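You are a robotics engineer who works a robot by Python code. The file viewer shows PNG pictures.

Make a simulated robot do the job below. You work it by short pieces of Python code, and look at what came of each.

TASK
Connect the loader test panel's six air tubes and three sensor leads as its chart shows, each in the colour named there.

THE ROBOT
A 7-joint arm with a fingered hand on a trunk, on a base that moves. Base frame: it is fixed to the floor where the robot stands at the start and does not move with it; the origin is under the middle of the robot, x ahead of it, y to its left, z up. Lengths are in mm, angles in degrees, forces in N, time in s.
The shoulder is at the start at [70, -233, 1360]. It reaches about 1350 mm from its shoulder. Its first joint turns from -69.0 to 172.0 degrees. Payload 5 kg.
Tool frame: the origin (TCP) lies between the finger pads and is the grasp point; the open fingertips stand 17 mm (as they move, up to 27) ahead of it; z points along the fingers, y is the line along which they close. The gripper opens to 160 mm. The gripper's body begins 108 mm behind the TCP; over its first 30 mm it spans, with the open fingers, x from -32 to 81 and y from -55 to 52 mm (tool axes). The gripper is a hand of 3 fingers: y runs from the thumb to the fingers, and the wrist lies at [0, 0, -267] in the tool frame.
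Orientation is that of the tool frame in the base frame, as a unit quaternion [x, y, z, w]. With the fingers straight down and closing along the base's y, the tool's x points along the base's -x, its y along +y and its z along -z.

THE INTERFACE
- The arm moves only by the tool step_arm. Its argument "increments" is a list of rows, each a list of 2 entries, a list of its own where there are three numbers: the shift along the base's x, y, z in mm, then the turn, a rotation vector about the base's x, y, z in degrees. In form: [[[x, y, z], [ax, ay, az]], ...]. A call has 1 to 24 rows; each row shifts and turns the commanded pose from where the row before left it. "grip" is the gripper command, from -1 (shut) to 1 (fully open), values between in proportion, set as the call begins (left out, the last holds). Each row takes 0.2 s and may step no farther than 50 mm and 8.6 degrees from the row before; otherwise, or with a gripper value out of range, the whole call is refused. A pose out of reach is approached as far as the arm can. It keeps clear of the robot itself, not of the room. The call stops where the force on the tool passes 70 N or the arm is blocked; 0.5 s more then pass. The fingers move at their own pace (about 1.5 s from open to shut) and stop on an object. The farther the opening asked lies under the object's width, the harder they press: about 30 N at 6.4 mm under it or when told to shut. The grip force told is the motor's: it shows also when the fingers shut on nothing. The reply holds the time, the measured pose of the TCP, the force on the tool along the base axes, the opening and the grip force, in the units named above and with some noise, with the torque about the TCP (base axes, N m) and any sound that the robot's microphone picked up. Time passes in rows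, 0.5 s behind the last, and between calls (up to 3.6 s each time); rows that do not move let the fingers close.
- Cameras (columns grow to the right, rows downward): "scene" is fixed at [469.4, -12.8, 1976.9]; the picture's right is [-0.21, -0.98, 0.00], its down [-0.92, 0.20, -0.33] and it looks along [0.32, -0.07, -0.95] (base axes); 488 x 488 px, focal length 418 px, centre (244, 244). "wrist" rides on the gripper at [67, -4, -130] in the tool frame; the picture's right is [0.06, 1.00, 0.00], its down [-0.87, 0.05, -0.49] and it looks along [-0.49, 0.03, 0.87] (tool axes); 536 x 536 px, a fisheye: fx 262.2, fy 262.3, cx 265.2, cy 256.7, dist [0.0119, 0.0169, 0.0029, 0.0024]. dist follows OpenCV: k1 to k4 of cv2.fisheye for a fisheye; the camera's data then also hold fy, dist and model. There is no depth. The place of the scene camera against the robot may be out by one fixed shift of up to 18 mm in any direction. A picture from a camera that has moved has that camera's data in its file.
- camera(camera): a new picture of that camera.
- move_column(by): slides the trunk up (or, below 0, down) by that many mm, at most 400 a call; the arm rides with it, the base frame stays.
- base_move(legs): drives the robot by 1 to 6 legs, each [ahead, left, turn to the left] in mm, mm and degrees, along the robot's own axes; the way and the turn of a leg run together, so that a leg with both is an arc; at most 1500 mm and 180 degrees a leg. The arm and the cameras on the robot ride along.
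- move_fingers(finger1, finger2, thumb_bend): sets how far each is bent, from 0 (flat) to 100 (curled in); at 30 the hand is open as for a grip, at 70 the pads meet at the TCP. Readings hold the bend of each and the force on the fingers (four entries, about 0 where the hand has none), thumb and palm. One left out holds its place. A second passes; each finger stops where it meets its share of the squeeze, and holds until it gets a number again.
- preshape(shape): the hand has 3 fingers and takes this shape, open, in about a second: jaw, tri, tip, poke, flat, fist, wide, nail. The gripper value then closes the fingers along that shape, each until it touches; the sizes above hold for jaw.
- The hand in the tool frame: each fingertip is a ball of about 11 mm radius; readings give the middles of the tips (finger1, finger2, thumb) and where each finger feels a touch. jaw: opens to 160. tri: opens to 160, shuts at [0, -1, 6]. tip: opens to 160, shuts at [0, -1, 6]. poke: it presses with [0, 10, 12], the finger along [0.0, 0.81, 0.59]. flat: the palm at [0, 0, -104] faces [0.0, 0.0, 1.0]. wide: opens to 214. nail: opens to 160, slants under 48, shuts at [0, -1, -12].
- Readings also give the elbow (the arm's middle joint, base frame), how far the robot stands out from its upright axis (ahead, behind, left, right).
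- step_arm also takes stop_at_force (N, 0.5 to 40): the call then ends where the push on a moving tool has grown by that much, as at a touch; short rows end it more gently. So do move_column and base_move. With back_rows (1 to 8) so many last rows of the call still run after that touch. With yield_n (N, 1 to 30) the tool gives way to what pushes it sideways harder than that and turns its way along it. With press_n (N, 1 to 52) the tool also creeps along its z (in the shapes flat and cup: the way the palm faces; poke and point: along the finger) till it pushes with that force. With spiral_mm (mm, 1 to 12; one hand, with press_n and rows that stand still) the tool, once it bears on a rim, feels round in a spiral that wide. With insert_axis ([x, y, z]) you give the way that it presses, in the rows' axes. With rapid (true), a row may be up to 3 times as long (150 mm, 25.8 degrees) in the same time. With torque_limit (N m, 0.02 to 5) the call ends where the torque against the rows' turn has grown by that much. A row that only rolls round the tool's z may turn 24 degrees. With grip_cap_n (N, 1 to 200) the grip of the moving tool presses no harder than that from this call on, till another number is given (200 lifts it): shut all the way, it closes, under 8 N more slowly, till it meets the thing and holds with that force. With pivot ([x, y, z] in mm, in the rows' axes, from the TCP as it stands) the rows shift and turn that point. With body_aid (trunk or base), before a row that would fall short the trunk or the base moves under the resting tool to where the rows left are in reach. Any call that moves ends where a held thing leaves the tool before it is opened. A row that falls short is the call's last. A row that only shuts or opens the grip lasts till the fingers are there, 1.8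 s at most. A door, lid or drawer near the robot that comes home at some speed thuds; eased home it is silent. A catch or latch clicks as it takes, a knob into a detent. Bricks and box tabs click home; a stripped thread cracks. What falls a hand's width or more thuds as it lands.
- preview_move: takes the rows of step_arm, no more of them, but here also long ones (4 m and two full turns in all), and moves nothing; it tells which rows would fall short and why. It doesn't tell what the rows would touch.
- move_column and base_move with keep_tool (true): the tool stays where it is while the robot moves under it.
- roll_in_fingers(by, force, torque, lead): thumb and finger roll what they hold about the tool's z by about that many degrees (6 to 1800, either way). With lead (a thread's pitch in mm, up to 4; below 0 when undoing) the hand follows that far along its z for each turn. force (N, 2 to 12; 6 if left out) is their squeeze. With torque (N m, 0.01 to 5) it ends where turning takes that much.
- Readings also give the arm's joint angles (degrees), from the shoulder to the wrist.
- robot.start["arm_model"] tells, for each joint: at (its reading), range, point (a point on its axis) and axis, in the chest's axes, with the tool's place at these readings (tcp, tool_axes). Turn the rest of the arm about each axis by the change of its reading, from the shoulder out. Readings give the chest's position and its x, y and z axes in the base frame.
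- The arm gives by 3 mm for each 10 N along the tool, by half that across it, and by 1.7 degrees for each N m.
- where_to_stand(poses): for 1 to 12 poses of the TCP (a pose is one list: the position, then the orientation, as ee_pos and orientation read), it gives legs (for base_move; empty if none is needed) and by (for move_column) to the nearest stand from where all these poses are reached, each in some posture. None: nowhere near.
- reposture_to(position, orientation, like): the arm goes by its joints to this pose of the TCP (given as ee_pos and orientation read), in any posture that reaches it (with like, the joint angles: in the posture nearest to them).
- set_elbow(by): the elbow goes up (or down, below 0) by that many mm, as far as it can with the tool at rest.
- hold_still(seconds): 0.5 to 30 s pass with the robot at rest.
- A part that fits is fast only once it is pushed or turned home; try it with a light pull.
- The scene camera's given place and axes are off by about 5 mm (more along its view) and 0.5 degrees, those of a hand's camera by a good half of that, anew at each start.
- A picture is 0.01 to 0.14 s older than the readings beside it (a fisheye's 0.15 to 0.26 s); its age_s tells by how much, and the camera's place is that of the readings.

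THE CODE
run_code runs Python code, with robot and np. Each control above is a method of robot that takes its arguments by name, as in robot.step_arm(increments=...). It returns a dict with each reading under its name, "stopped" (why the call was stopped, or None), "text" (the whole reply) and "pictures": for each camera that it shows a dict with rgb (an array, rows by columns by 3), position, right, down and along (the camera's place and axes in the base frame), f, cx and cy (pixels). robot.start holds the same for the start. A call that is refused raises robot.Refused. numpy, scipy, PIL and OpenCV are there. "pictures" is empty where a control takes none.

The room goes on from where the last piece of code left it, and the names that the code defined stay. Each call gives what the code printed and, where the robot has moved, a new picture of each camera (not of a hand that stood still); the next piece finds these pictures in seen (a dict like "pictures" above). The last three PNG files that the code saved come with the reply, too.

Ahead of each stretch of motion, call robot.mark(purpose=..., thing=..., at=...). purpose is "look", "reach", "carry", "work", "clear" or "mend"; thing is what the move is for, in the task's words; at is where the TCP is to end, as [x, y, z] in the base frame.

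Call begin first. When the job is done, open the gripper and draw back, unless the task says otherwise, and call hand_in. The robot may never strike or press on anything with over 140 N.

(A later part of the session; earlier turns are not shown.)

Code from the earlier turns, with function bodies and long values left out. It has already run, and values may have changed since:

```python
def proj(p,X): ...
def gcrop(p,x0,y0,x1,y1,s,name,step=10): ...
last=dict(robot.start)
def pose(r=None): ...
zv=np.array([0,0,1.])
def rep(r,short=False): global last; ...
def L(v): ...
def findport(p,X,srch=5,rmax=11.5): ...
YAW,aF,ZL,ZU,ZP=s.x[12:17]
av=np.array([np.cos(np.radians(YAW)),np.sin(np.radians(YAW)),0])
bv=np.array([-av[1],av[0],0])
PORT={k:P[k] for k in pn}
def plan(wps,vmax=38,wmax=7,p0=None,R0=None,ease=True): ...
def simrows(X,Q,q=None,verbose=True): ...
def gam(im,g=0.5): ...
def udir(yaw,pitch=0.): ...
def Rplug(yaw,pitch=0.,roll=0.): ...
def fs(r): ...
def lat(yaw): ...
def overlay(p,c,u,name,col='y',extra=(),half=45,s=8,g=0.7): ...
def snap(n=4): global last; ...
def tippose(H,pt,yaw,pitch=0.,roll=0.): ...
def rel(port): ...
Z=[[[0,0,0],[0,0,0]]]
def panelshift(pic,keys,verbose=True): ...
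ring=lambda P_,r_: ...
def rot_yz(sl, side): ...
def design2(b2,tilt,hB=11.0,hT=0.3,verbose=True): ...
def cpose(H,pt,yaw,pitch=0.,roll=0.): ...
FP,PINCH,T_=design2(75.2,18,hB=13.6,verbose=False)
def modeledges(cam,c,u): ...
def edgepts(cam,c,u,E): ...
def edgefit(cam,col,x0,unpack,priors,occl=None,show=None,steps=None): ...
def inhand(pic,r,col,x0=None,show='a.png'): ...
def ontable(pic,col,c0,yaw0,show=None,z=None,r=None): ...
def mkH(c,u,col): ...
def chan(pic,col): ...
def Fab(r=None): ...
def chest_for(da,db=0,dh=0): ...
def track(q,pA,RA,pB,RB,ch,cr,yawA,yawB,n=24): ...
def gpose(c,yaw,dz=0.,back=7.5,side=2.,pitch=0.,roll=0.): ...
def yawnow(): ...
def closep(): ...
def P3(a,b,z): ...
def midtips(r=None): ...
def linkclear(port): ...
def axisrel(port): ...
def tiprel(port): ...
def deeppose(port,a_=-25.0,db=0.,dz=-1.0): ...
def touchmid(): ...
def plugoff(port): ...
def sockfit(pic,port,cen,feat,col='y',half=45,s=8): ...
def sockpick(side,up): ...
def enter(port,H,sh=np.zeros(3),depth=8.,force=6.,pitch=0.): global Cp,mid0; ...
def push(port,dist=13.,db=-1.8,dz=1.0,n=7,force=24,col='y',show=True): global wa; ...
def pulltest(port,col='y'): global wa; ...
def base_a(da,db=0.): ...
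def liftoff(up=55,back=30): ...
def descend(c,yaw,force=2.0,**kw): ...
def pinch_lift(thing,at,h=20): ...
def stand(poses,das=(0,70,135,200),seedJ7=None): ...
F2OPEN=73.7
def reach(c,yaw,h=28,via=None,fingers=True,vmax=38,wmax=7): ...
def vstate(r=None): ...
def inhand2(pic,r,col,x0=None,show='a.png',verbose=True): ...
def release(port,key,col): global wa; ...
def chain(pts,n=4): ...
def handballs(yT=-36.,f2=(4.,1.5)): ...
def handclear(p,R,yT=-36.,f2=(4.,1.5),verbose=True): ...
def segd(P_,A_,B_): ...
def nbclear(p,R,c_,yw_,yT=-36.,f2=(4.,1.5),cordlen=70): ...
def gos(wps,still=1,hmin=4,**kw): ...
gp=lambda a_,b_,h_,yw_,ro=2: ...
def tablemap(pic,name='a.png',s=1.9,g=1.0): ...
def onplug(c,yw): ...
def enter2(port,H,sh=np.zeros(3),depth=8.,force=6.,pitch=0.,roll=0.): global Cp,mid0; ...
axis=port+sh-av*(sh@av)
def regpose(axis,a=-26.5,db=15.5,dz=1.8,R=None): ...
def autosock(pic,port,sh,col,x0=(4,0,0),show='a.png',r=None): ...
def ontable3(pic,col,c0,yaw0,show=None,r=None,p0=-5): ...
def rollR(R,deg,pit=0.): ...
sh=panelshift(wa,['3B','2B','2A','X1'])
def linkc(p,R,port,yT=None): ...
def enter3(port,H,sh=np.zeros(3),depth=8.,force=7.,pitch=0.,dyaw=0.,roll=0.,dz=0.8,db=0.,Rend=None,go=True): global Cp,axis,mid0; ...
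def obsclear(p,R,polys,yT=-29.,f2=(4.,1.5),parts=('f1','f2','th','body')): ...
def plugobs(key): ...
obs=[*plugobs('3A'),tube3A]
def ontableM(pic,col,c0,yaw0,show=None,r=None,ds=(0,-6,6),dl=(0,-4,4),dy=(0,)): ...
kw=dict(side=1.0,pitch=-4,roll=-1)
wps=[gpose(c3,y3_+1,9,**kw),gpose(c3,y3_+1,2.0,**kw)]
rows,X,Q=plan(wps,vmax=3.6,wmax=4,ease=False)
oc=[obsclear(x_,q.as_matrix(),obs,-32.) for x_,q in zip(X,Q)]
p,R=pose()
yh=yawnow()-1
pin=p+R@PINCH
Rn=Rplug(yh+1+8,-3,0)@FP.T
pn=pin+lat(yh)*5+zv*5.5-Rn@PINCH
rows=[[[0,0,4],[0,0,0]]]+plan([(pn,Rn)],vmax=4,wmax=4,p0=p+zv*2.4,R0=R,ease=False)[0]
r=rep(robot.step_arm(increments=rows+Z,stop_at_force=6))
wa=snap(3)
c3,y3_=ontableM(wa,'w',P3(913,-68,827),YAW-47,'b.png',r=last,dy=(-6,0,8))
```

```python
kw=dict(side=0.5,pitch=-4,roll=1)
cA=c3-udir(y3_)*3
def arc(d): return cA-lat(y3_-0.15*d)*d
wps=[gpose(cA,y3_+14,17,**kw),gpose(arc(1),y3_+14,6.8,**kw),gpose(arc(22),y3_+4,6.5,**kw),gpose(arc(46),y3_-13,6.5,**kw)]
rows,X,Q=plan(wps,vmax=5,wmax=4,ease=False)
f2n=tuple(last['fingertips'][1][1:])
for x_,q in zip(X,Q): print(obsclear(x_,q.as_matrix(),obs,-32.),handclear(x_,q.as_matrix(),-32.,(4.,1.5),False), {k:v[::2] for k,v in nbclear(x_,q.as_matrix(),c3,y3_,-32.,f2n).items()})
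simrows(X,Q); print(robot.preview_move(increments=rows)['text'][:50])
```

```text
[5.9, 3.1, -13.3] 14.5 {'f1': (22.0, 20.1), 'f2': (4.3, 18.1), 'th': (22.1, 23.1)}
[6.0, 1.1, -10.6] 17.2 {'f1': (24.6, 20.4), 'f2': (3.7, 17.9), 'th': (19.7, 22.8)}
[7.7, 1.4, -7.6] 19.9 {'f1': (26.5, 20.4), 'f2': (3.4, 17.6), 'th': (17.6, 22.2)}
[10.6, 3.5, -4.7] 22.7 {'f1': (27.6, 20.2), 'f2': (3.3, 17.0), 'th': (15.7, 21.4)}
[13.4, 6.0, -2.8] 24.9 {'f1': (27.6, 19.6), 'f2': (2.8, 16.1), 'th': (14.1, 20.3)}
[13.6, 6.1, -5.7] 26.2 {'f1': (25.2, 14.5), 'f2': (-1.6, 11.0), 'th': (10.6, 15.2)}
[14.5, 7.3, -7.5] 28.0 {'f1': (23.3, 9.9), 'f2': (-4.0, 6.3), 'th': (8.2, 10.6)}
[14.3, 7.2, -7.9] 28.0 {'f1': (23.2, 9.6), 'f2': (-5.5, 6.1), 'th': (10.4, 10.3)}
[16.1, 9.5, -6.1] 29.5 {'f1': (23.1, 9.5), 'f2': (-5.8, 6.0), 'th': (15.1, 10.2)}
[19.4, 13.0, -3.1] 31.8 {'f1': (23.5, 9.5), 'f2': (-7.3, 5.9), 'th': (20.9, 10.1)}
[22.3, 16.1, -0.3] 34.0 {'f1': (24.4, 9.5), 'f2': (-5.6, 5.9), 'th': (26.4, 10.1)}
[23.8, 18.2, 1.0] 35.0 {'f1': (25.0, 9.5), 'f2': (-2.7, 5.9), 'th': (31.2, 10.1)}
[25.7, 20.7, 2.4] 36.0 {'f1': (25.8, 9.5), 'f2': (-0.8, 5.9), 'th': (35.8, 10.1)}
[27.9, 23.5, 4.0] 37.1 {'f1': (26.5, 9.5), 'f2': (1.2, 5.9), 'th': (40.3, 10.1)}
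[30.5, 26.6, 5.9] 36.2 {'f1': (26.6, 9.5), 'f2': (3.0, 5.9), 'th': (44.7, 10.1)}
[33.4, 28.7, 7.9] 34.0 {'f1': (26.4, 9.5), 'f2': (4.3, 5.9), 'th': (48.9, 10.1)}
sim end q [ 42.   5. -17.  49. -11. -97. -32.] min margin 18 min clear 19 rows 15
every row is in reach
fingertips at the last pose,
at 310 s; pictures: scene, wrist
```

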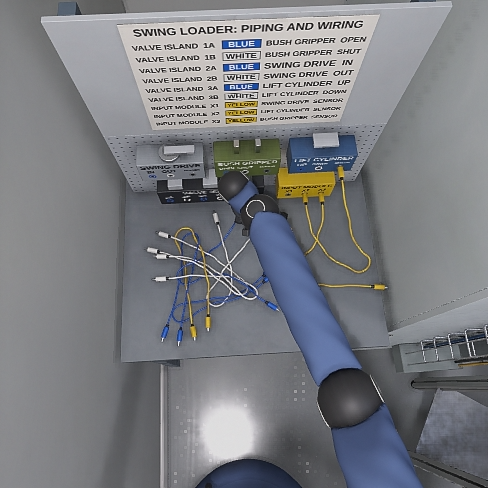

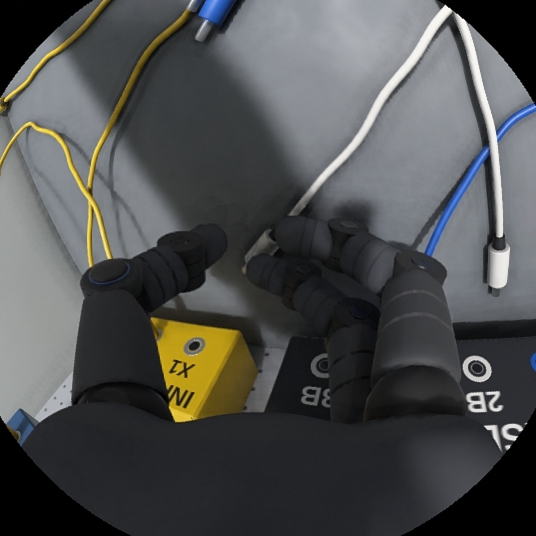

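```python
wps=[gpose(arc(0),y3_+15,17,**kw),gpose(arc(-4.5),y3_+16,14.5,**kw),gpose(arc(-3.5),y3_+16,6.8,**kw),gpose(arc(20),y3_+5,6.3,**kw),gpose(arc(46),y3_-13,6.3,**kw)]
rows,X,Q=plan(wps,vmax=5,wmax=4,ease=False)
oc=[obsclear(x_,q.as_matrix(),obs,-32.) for x_,q in zip(X,Q)]; print([o[1] for o in oc]); print([nbclear(x_,q.as_matrix(),c3,y3_,-32.,f2n)['f2'][0] for x_,q in zip(X,Q)])
assert np.min(oc,0)[1]>0.5
r=rep(robot.step_arm(increments=rows+Z,stop_at_force=5)); fs(r)
wa=snap(3); c2,y2_=ontableM(wa,'w',arc(47)+udir(y3_-17)*3,y3_-18,'b.png',r=last,dy=(-6,0,8)); onplug(c2,y2_)
for off in [0,4]:
    pg,Rg=gpose(c2,y2_+off,1.5,side=0,pitch=-4,roll=0); print(off,(pg-pose()[0]).round(1),obsclear(pg,Rg,obs,-32.),handclear(pg,Rg,-32.,(4.,1.5),False))
```

```text
[3.1, 2.4, 3.2, 5.2, 6.6, 4.4, 5.6, 5.6, 7.4, 11.0, 14.4, 16.8, 19.4, 22.5, 26.0, 28.7]
[4.3, 3.8, 3.2, 2.9, 3.2, 2.7, 0.1, -2.0, -5.5, -6.9, -7.1, -4.5, -1.9, 0.6, 2.5, 4.1]
ee_pos [854.0, -197.8, 837.4] | contact_force [0.5, 0.1, 0.3] | moment [-0.01, 0.01, 0.02] | opening 37.8 | grip_force 0.1 | joint angles [41.4, 5.3, -17.2, 50.2, -11.5, -97.4, -31.2] | elbow [368.1, -208.9, 1142.6]  
     ["joints allow a turn about the tool's z of: [290.0, -210.0]"]
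   tips [[14.9, 16.4, -10.2], [-15.4, 3.9, 1.8], [0.1, -31.8, 5.2]] [72.0, 73.0, 60.0] ff [0.0, 0.0, 0.0, 0.1, 0.1, 0.1] dist 39.1
ontableM a,b 884.3 -92.8 heading -55.6 pitch 0.5 {'boot': 12, 'front': 13, 'back': 1, 'sil': 21} rms 0.44
   f2 s,l,z [-12.8  16.1   9.7]  th [-11.3 -22.6  15. ]  hand yaw off -4.0
0 [ 2.8 -4.9 -6. ] [33.8, 30.7, 12.4] 32.1
4 [ 1.4 -5.1 -6. ] [35.9, 31.9, 15.5] 38.4
at 314 s; pictures: scene, wrist, b.png
```

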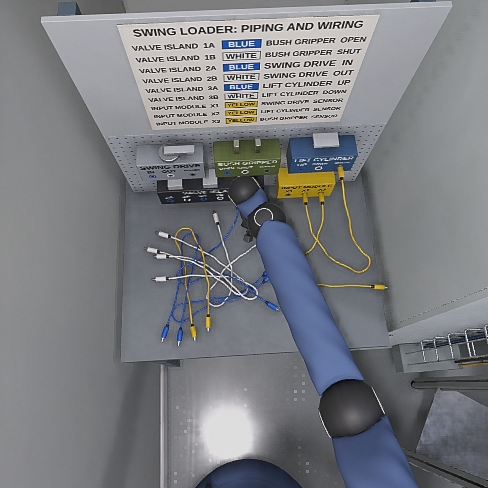

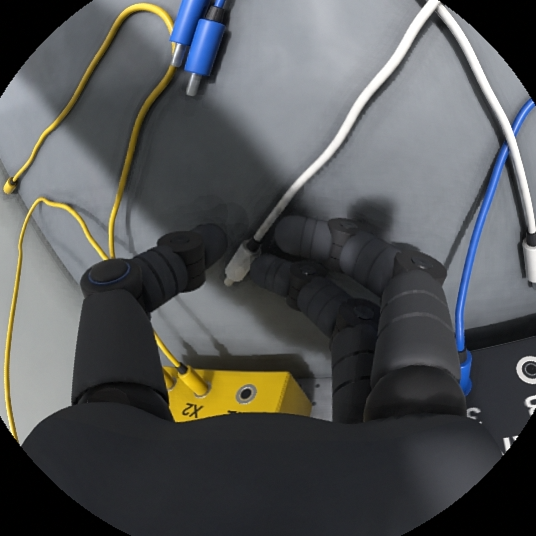

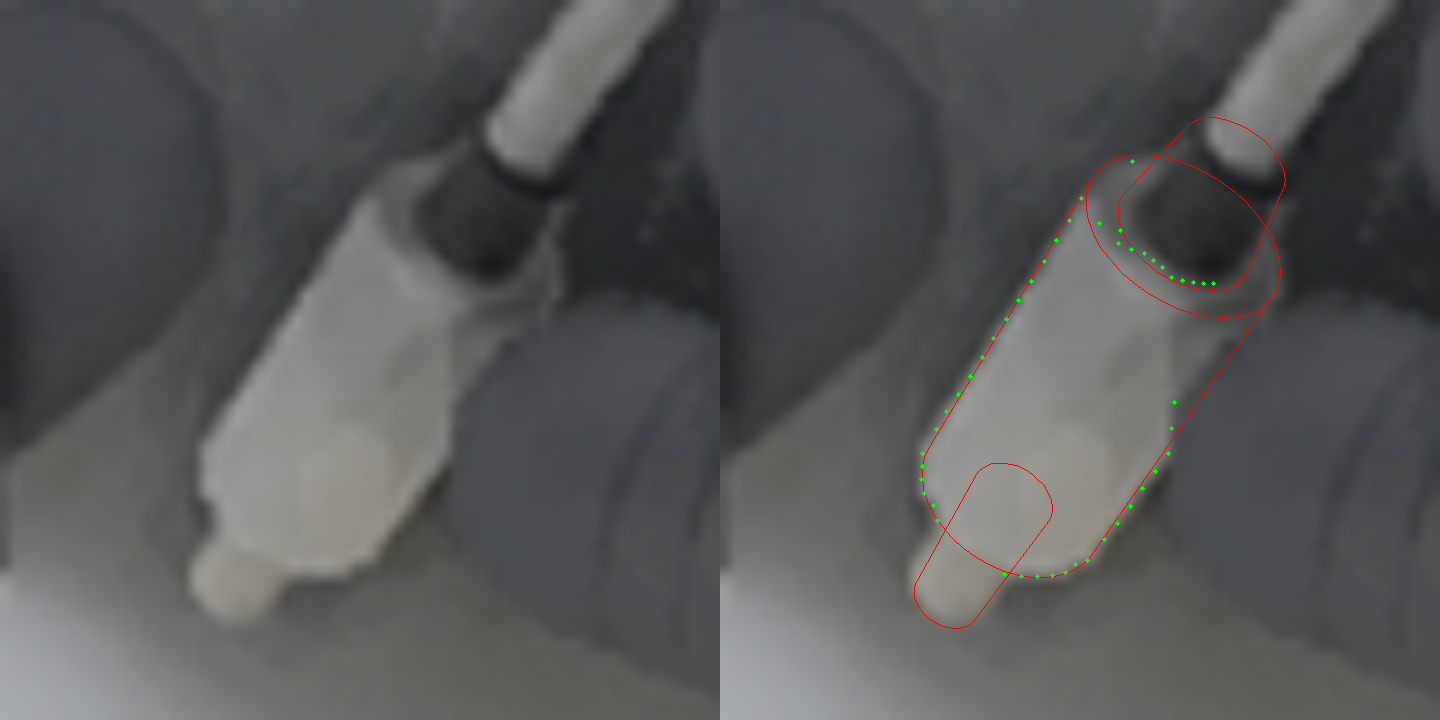

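```python
pg,Rg=gpose(c2,y2_+0,2.0,side=-0.3,pitch=-6,roll=-2)
rows,X,Q=plan([(pg,Rg)],vmax=3,wmax=3,ease=False)
r=rep(robot.step_arm(increments=rows+Z)); fs(r)
wa=snap(3); c3,y3_=ontableM(wa,'w',c2,y2_,'b.png',r=last); onplug(c3,y3_)
if abs(yawnow()-1-y3_)<7:
    r=rep(robot.move_fingers(thumb_bend=66)); fs(r); vstate()
    wa=snap(3); c,u,x=inhand2(wa,last,'w')
```

```text
ee_pos [857.5, -201.3, 833.4] | contact_force [0.0, 0.4, 0.3] | moment [0.03, 0.02, -0.02] | opening 37.8 | grip_force 0.2 | joint angles [43.3, 4.9, -16.2, 46.1, -14.0, -97.1, -34.6] | elbow [376.9, -207.1, 1159.6]  
     ["joints allow a turn about the tool's z of: [280.0, -190.0]"]
   tips [[14.9, 16.4, -10.2], [-15.4, 3.9, 1.8], [0.1, -31.8, 5.2]] [72.0, 73.0, 60.0] ff [0.1, 0.1, 0.1, 0.0, 0.0, 0.0] dist 39.1
ontableM a,b 883.1 -92.5 heading -59.3 pitch 1.3 {'boot': 17, 'front': 13, 'back': 6, 'sil': 21} rms 0.39
   f2 s,l,z [-8.3 17.6  3. ]  th [ -1.4 -20.2  10. ]  hand yaw off 3.6
ee_pos [857.2, -201.3, 833.6] | contact_force [0.3, -0.6, 3.3] | moment [-0.04, -0.03, 0.03] | opening 25.6 | grip_force 7.1 | joint angles [43.4, 4.9, -16.3, 46.0, -13.9, -97.1, -34.6] | elbow [379.0, -208.1, 1157.5]  
     ['mean force: [-0.17, -0.38, 1.96]', 'touch: [-, [-10.0, 1.1, 7.0], [-5.2, -11.6, 8.5]]']
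   tips [[14.9, 16.4, -10.2], [-14.3, 6.6, 3.0], [-0.3, -19.4, 4.8]] [72.0, 72.0, 67.0] ff [0.1, 6.9, 0.1, 0.0, 6.8, 0.0] dist 29.6
   dist 29.6  f2 touch offset [ 4.3 -5.5  4. ] 8.0  thumb offset [-4.9  7.8  3.7]
inhand c [-11.54  -8.75   9.8 ] phi,tilt [35.88 13.41] sd [0.67 0.13 1.07 0.7  0.93] dT 15.8 d2 14.9 dM 0.9 s_T -17.7 s_2 -22.0 tip [-33.45 -24.6   16.24] {'boot': 7, 'front': 8, 'back': 2, 'sil': 7} rms 0.42
at 316 s; pictures: scene, wrist, b.png, a.png
```

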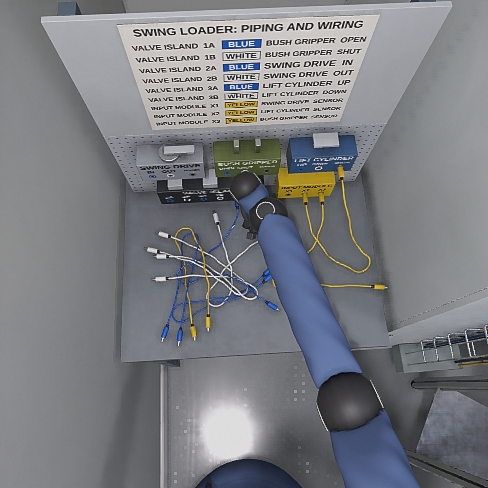

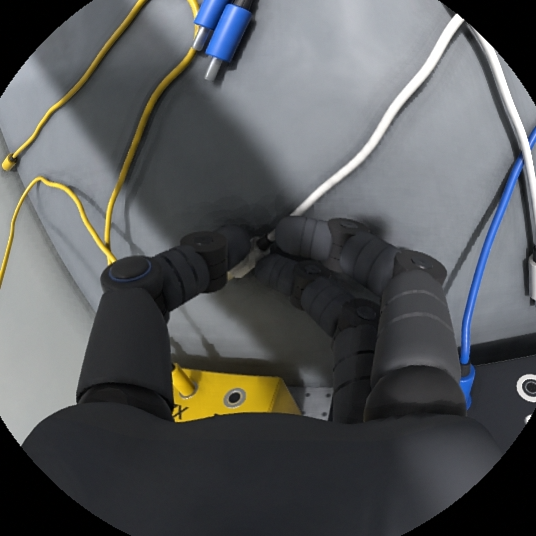

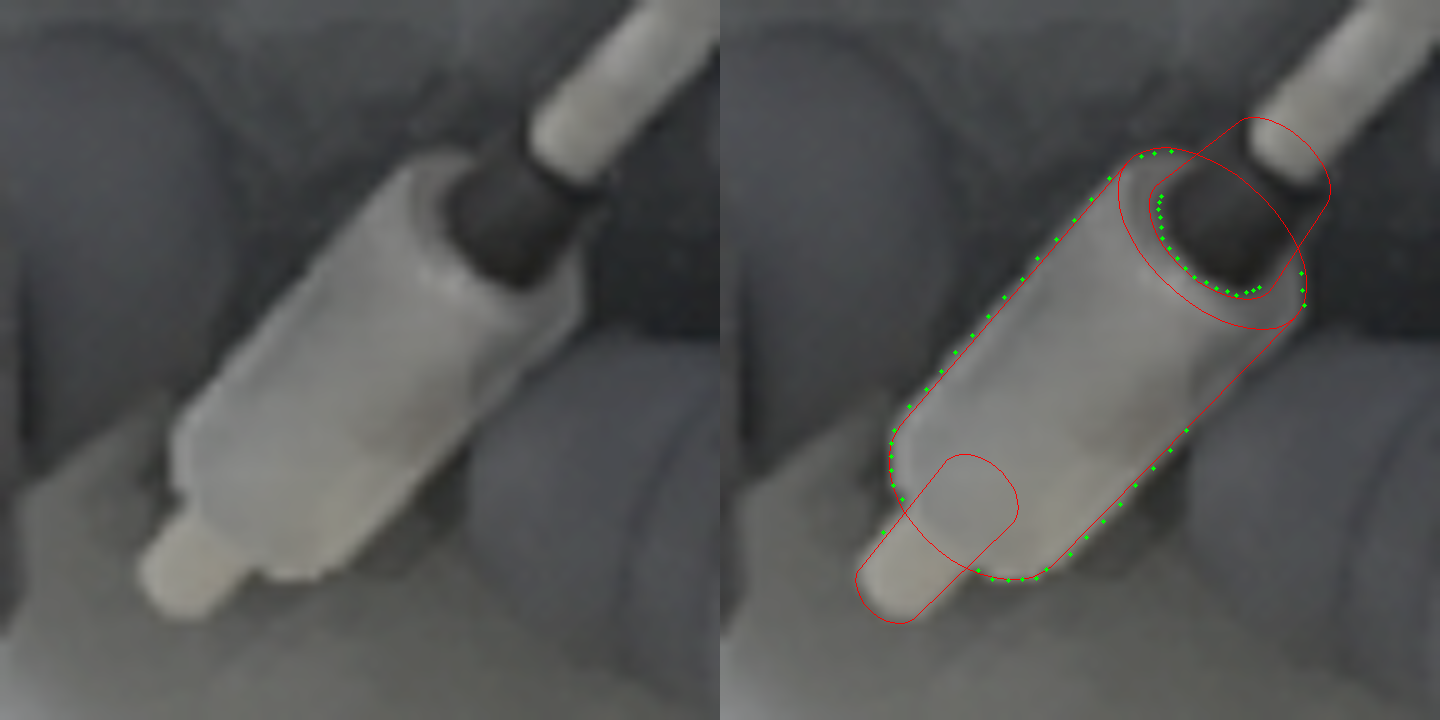

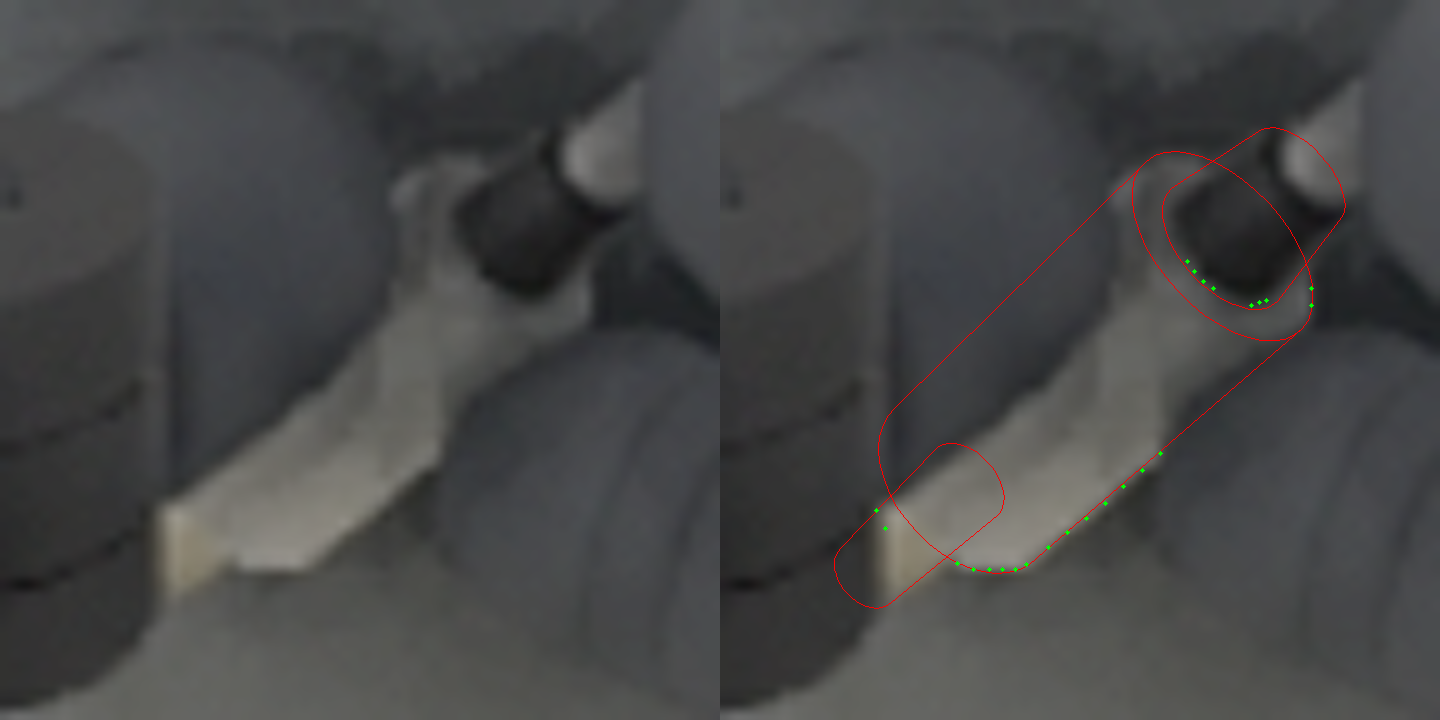

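```python
r=rep(robot.move_fingers(thumb_bend=67,finger2=79)); fs(r); vstate()
wa=snap(3); c,u,x=inhand2(wa,last,'w',x0=x)
```

```text
ee_pos [856.9, -201.9, 833.1] | contact_force [-0.4, -1.3, 3.4] | moment [-0.04, -0.02, -0.02] | opening 25.7 | grip_force 10.6 | joint angles [43.3, 4.9, -16.2, 46.1, -13.9, -97.1, -34.6] | elbow [375.7, -206.9, 1154.6]  
     ['mean force: [-0.05, 0.02, 2.81]', 'touch: [-, [-9.5, -0.5, 7.7], [-3.6, -10.9, 7.8]]']
   tips [[14.9, 16.4, -10.2], [-15.1, 4.8, 2.5], [-0.3, -19.4, 4.8]] [72.0, 73.0, 67.0] ff [0.1, 9.8, 0.0, 0.0, 10.9, 0.0] dist 28.5
   dist 28.5  f2 touch offset [ 5.6 -5.3  5.2] 9.3  thumb offset [-3.3  8.5  3. ]
inhand c [-12.55 -10.21  10.88] phi,tilt [34.5  11.48] sd [0.71 0.13 1.13 0.75 1.04] dT 15.3 d2 15.5 dM 1.6 s_T -19.8 s_2 -21.7 tip [-35.   -25.64  16.42] {'boot': 7, 'front': 9, 'back': 3, 'sil': 6} rms 0.44
at 317 s; pictures: scene, wrist, a.png
```

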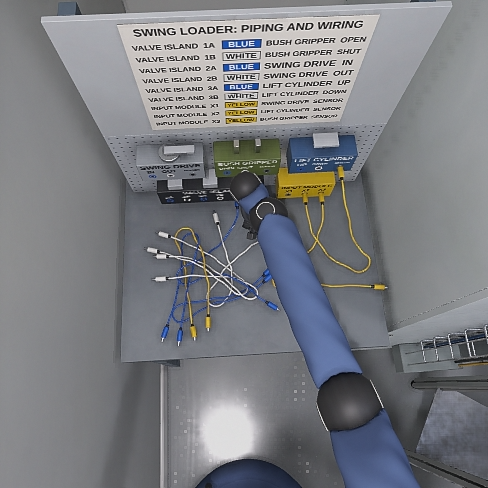

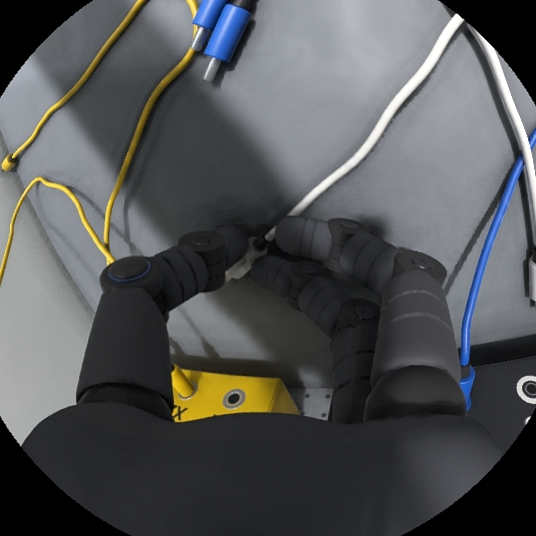

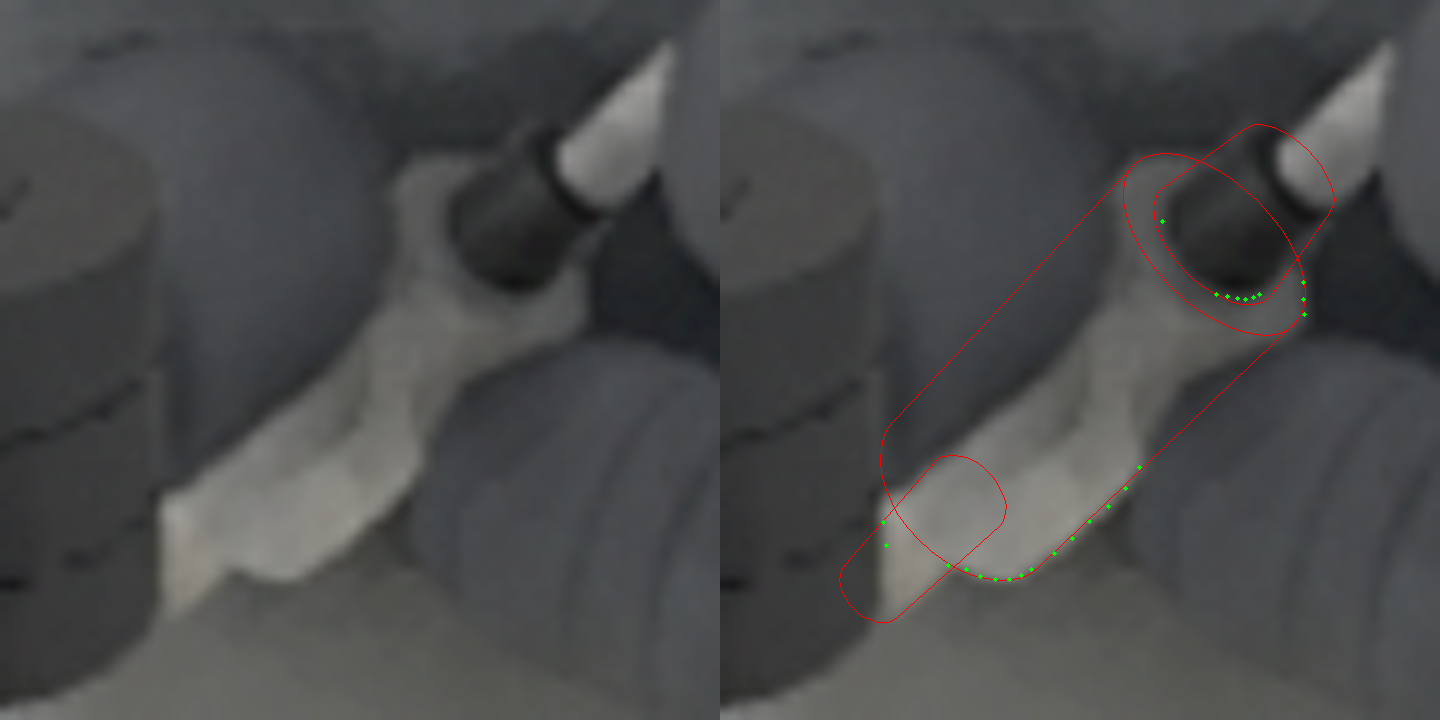

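```python
r=rep(robot.move_fingers(thumb_bend=68,finger2=81)); fs(r); vstate()
wa=snap(3); c,u,x=inhand2(wa,last,'w',x0=x)
```

```text
ee_pos [856.7, -201.5, 835.8] | contact_force [-0.9, -2.0, 6.2] | moment [-0.05, 0.01, 0.01] | opening 24.0 | grip_force 15.8 | joint angles [43.4, 4.9, -16.3, 46.0, -13.9, -97.2, -34.6] | elbow [379.2, -208.9, 1155.0]  
     ['mean force: [-1.11, -1.09, 3.47]', 'touch: [-, [-10.4, 3.5, 10.9], [-3.7, -8.7, 8.7]]']
   tips [[14.9, 16.4, -10.2], [-14.6, 7.7, 2.2], [-0.3, -16.4, 5.7]] [72.0, 72.0, 69.0] ff [0.1, 14.5, 0.0, 0.0, 17.9, 0.1] dist 28.2
   dist 28.2  f2 touch offset [ 4.2 -4.2  8.7] 10.5  thumb offset [-3.4  7.7  3. ]
inhand c [-13.19  -7.82  12.37] phi,tilt [34.07 10.37] sd [0.88 0.17 1.4  0.73 1.11] dT 15.3 d2 16.2 dM 1.4 s_T -20.8 s_2 -23.0 tip [-35.84 -23.14  17.37] {'boot': 11, 'front': 10, 'back': 0, 'sil': 5} rms 0.42
at 318 s; pictures: scene, wrist, a.png
```

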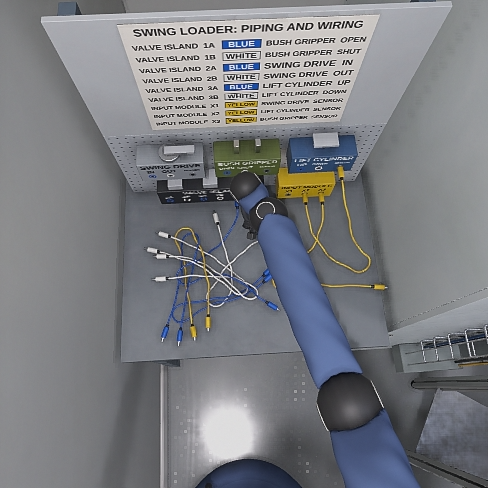

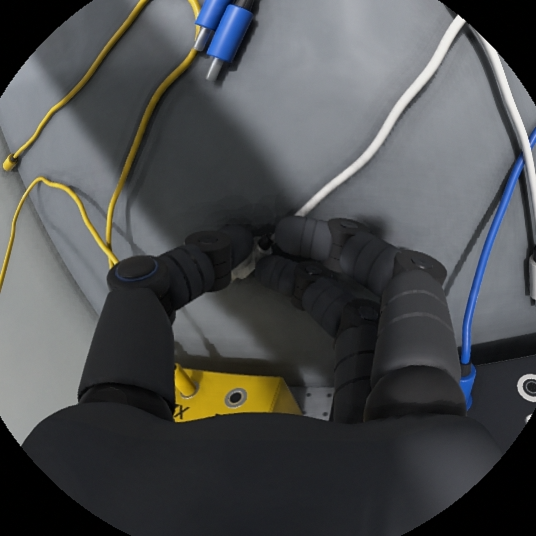

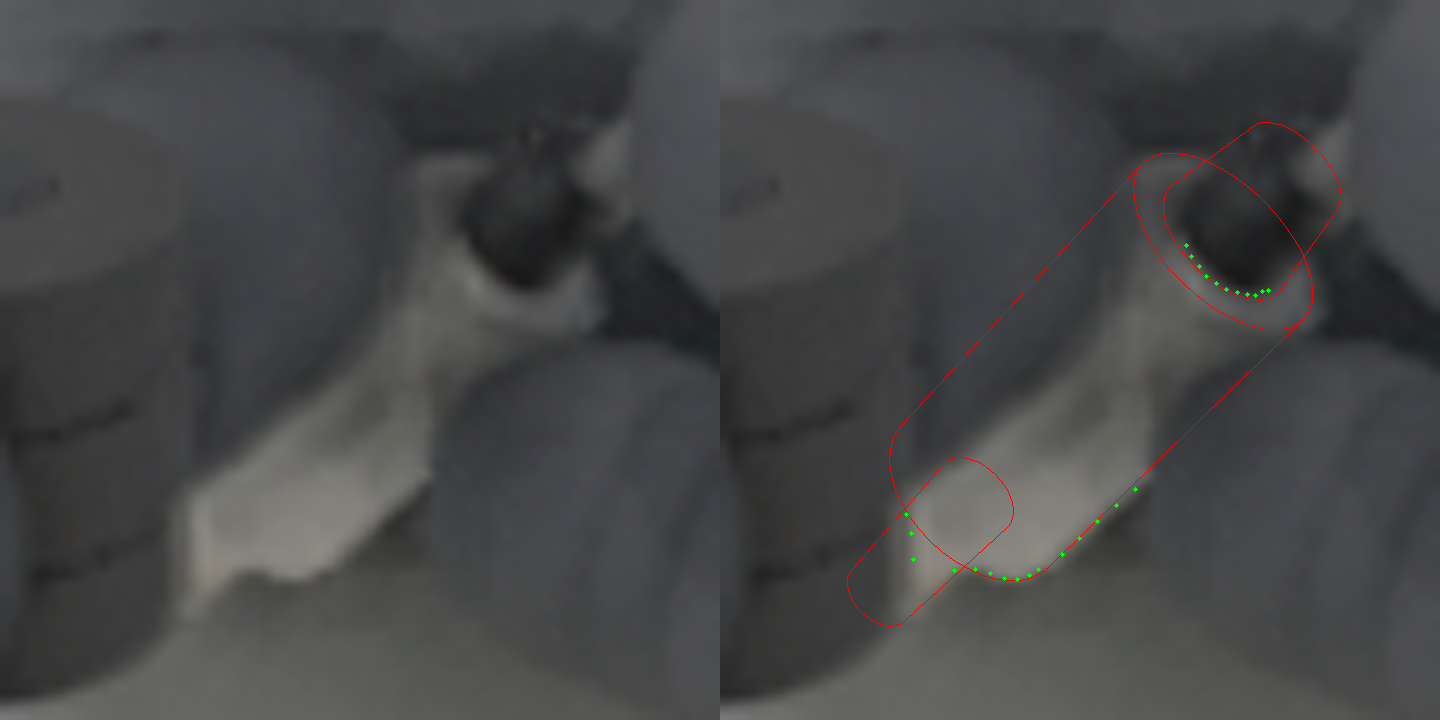

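```python
H=mkH(c,u,'w'); key='3B'; port=PORT[key]
robot.mark(purpose='carry',thing='white air tube end to 3B',at=L(tippose(H,port-av*8,YAW,3,12)[0]))
p,R=pose()
wps=[(p+zv*14,R),cpose(H,P3(892,-62,876),YAW-32,0,6),cpose(H,P3(915,-26,880),YAW-6,2,11),tippose(H,port+sh*0.8-av*10,YAW,3,12)]
rows,X,Q=plan(wps,22,7); oc=[obsclear(x_,q.as_matrix(),obs,-16.4,(7.7,2.2)) for x_,q in zip(X,Q)]; print(np.min(oc,0)); assert np.min(oc,0)[1]>4
r=gos(wps,still=2,vmax=22,wmax=7); fs(r); vstate()
wa=snap(6); c,u,x=inhand2(wa,last,'w',x0=x); H=mkH(c,u,'w'); rel(port)
sh=panelshift(wa,['2B','2A','X1'])
im=gam(wa['rgb'],0.6); gcrop(im,200,228,290,313,12,'b.png',5)
```

```text
[22.6 19.  10. ]
sim end q [ 39.   6.  -5.  58. -43. -80. -71.] min margin 17 min clear 15 rows 12
   hand clear start 20 min 20 end 24
ee_pos [906.3, -157.2, 881.2] | contact_force [-0.2, 0.0, 0.2] | moment [0.0, -0.01, 0.04] | opening 28.0 | grip_force 12.1 | joint angles [38.4, 5.1, -3.9, 59.5, -41.7, -82.0, -72.2] | elbow [344.4, -216.2, 1122.4]  
     ['mean force: [-0.09, 0.41, -0.27]', 'touch: [-, [-8.9, -1.0, 11.3], [-4.1, -13.2, 6.1]]', "joints allow a turn about the tool's z of: [300.0, -200.0]"]
   tips [[14.9, 16.4, -10.2], [-15.3, 1.9, 1.1], [0.4, -21.4, 5.1]] [72.0, 74.0, 66.0] ff [0.0, 12.3, 0.1, 0.0, 11.8, 0.0] dist 28.4
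   dist 28.4  f2 touch offset [ 6.4 -2.9 10.2] 12.4  thumb offset [-4.5  8.2  1. ]
inhand c [-13.62 -13.18  11.82] phi,tilt [30.64 12.11] sd [1.21 0.2  1.92 0.55 1.18] dT 15.0 d2 16.6 dM 2.0 s_T -22.9 s_2 -22.1 tip [-37.   -27.03  17.65] {'boot': 13, 'front': 9, 'back': 1, 'sil': 4} rms 0.28
   tip rel. port: along -4.9 left -2.5 up 0.4 | yaw 3.1 pitch 1.3
   panel shift a,b,z [1.58 1.28 0.75] sd [0.15 0.09 0.14] ['2B', 'X1'] cost 1.9
at 322 s; pictures: scene, wrist, a.png, b.png
```

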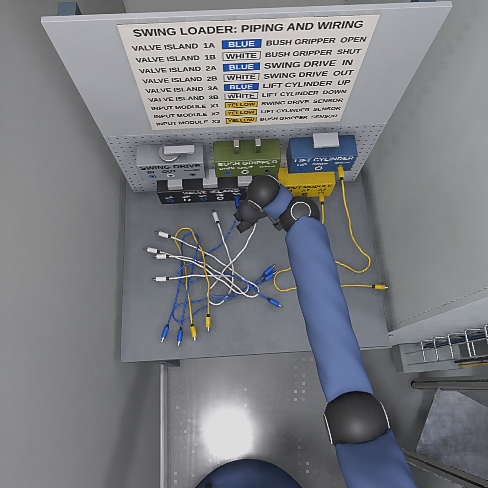

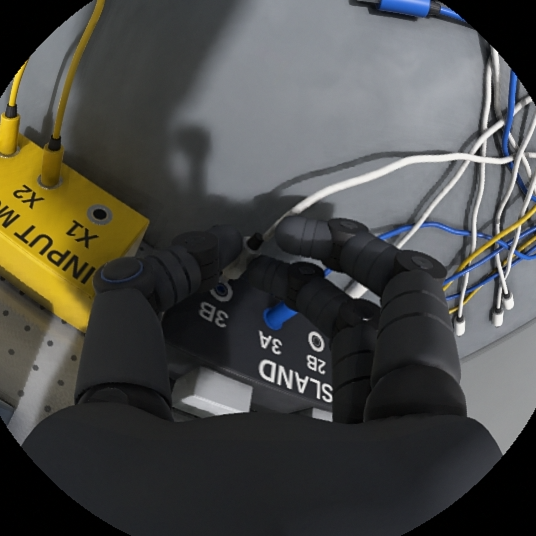

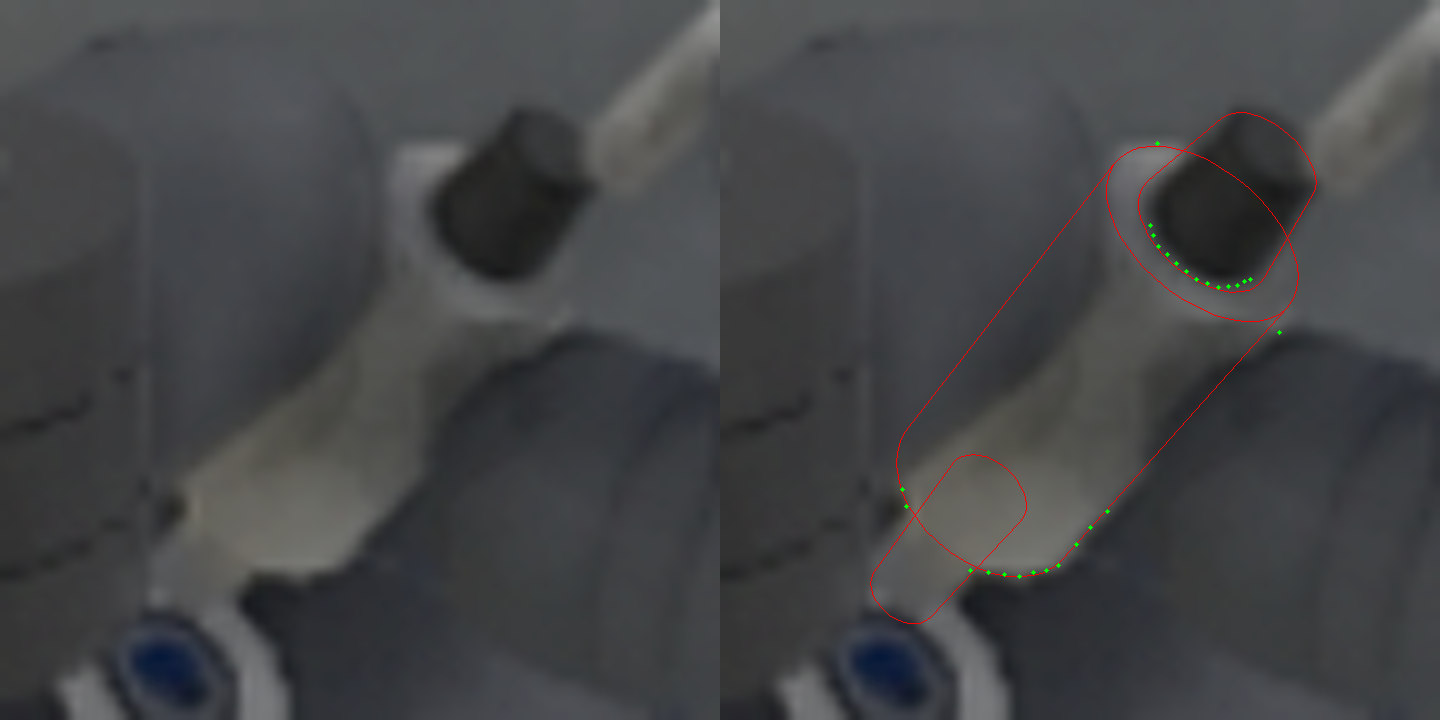

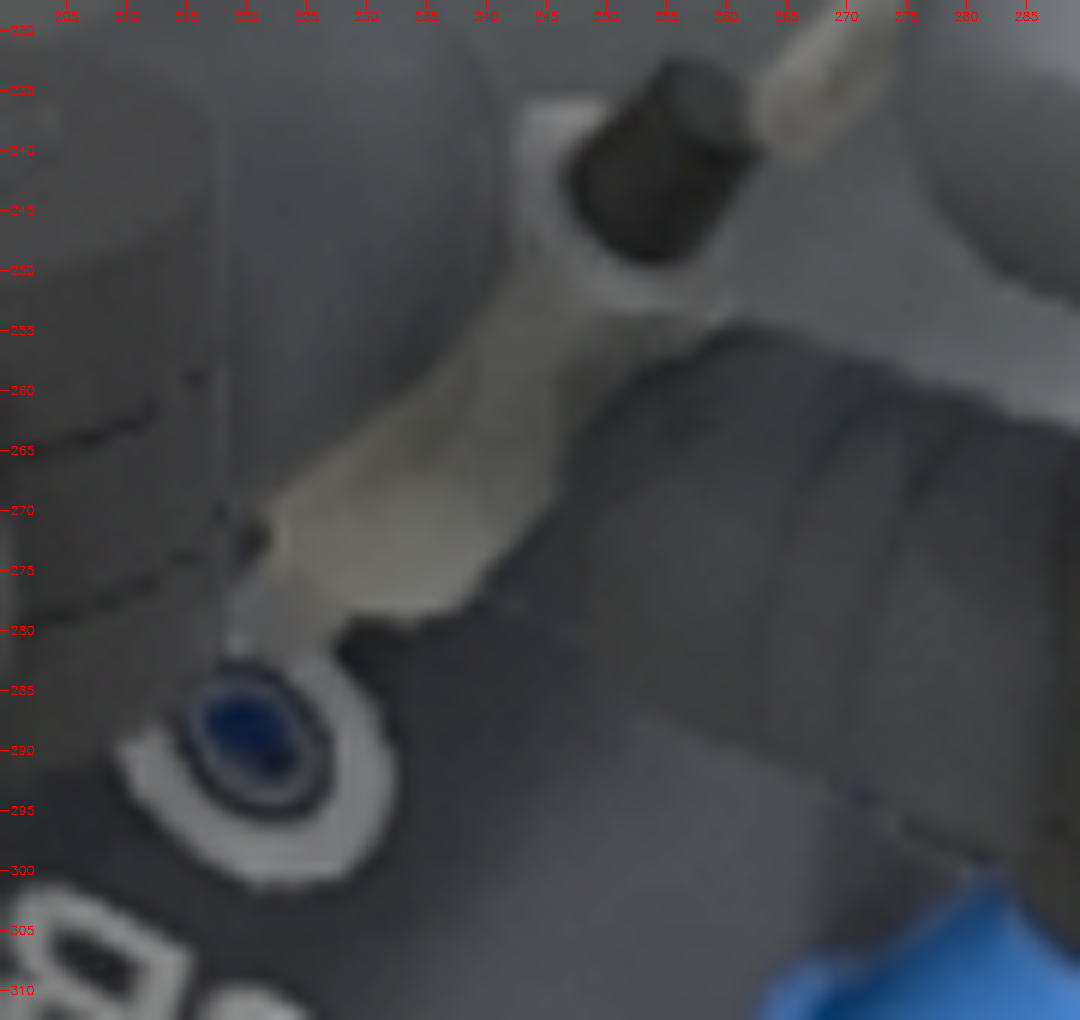

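```python
print(proj(wa,port+sh),proj(wa,port)); print(findport(wa,port+sh,4))
p,R=pose(); tipw=p+R@H['tip']
overlay(wa,p+R@H['c'],R@H['u'],'a.png','w',extra=[ring(port+sh,9.6),ring(port+sh,3.2)])
ray=(port-wa['position']); ray/=np.linalg.norm(ray); print('ray',ray@av,ray@bv,ray[2])
plugoff(port); tiprel(port)
```

```text
[220.81 289.34] [220.63 286.67]
(array([220.65, 289.25]), array([-0.14,  0.  ]), np.float32(0.32570815))
ray 0.728726061272396 0.23664080328830497 -0.6426192168317765
   touch mid rel. axis [-42.4  -2.9   0.6]
    f2 [-42.    9.3   8.8] th [-41.1 -18.7   4.3] touch-f2 [-43.2   3.6  -2.1] touch-th [-41.7  -9.4   3.3]
at 322 s; pictures: a.png
```

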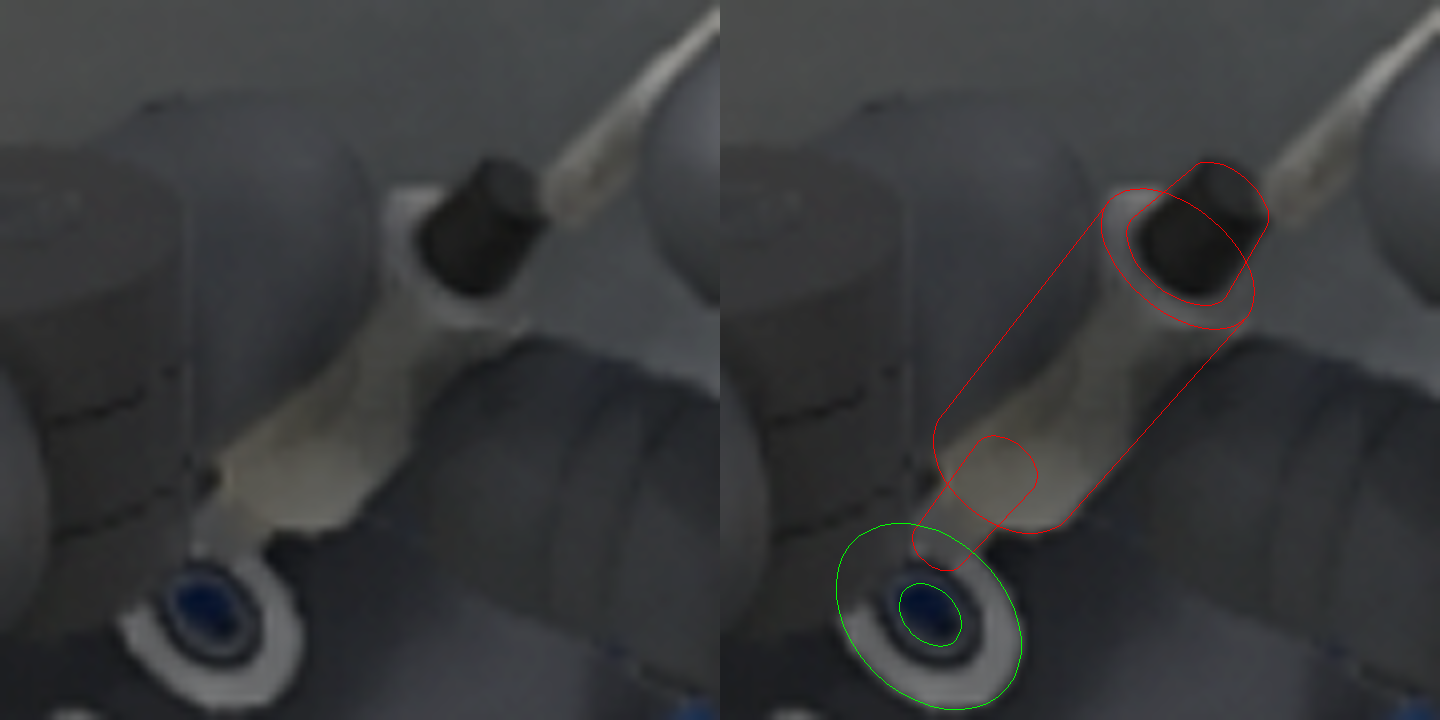

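```python
def enter4(port,H,sh,depth=8.,force=4.,pitch=0.,dyaw=0.,roll=0.,pre=3.5):
    global axis
    pt=axis=port+sh
    w1=tippose(H,pt-av*pre,YAW+dyaw,pitch,roll); w2=tippose(H,pt+av*depth,YAW+dyaw,pitch,roll)
    rows1,X,Q=plan([w1],vmax=3,wmax=2,ease=False)
    rows2,X,Q=plan([w2],vmax=2.0,wmax=2,p0=w1[0],R0=w1[1],ease=False)
    yT=last['fingertips'][2][1]; f2_=tuple(last['fingertips'][1][1:])
    hc=handclear(*w2,yT,f2_,False); lc=linkc(*w2,port); print('   box %.1f link %.1f rows %d+%d'%(hc,lc,len(rows1),len(rows2)))
    if hc<0 or lc<2: raise RuntimeError('clearance')
    r=rep(robot.step_arm(increments=rows1+rows2+Z,stop_at_force=force)); fs(r); Fab(r); vstate()
    return r
robot.mark(purpose='work',thing='white air tube into 3B',at=L(tippose(H,port+av*13,YAW,8,12)[0]))
r=enter4(port,H,sh,depth=8,pitch=2,roll=12); rel(port+sh)
wa=snap(4); tiprel(port+sh); p,R=pose(); overlay(wa,p+R@H['c'],R@H['u'],'a.png','w',extra=[ring(port+sh,9.6)])
```

```text
box 9.9 link 12.5 rows 3+6
ee_pos [919.1, -152.6, 878.5] | contact_force [-1.6, 0.2, 0.1] | moment [0.01, 0.03, 0.0] | opening 25.9 | grip_force 13.1 | joint angles [39.1, 5.6, -6.8, 58.2, -38.5, -80.1, -70.4] | elbow [348.5, -220.8, 1128.9] | STOP stopped in row 9: the force on the tool changed by as much as was asked; the commanded pose now lies on the row's line, as far along as the tool got
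     ['touch: [-, [-9.0, 0.8, 12.0], [-3.7, -10.7, 8.0]]', "joints allow a turn about the tool's z of: [310.0, -210.0]", "stopped in row 9: the force on the tool changed by as much as was asked; the commanded pose now lies on the row's line, as far along as the tool got"]
   tips [[14.9, 16.4, -10.2], [-15.2, 6.3, 1.3], [0.0, -19.4, 5.4]] [72.0, 73.0, 68.0] ff [0.0, 13.2, 0.1, 0.1, 12.6, 0.0] dist 30.1
   F mean a,b,z [-1.6 -0.   0.1] now [-1.6 -0.   0.1]
   dist 30.1  f2 touch offset [ 6.2 -5.5 10.7] 13.5  thumb offset [-3.7  8.7  2.6]
   tip rel. port: along 4.3 left -0.7 up -1.8 | yaw 0.3 pitch 2.5
    f2 [-36.5  16.8   5.9] th [-35.3 -13.    1.7] touch-f2 [-36.3   9.   -5.2] touch-th [-35.9  -3.6  -1.1]
at 324 s; pictures: scene, wrist, a.png
```

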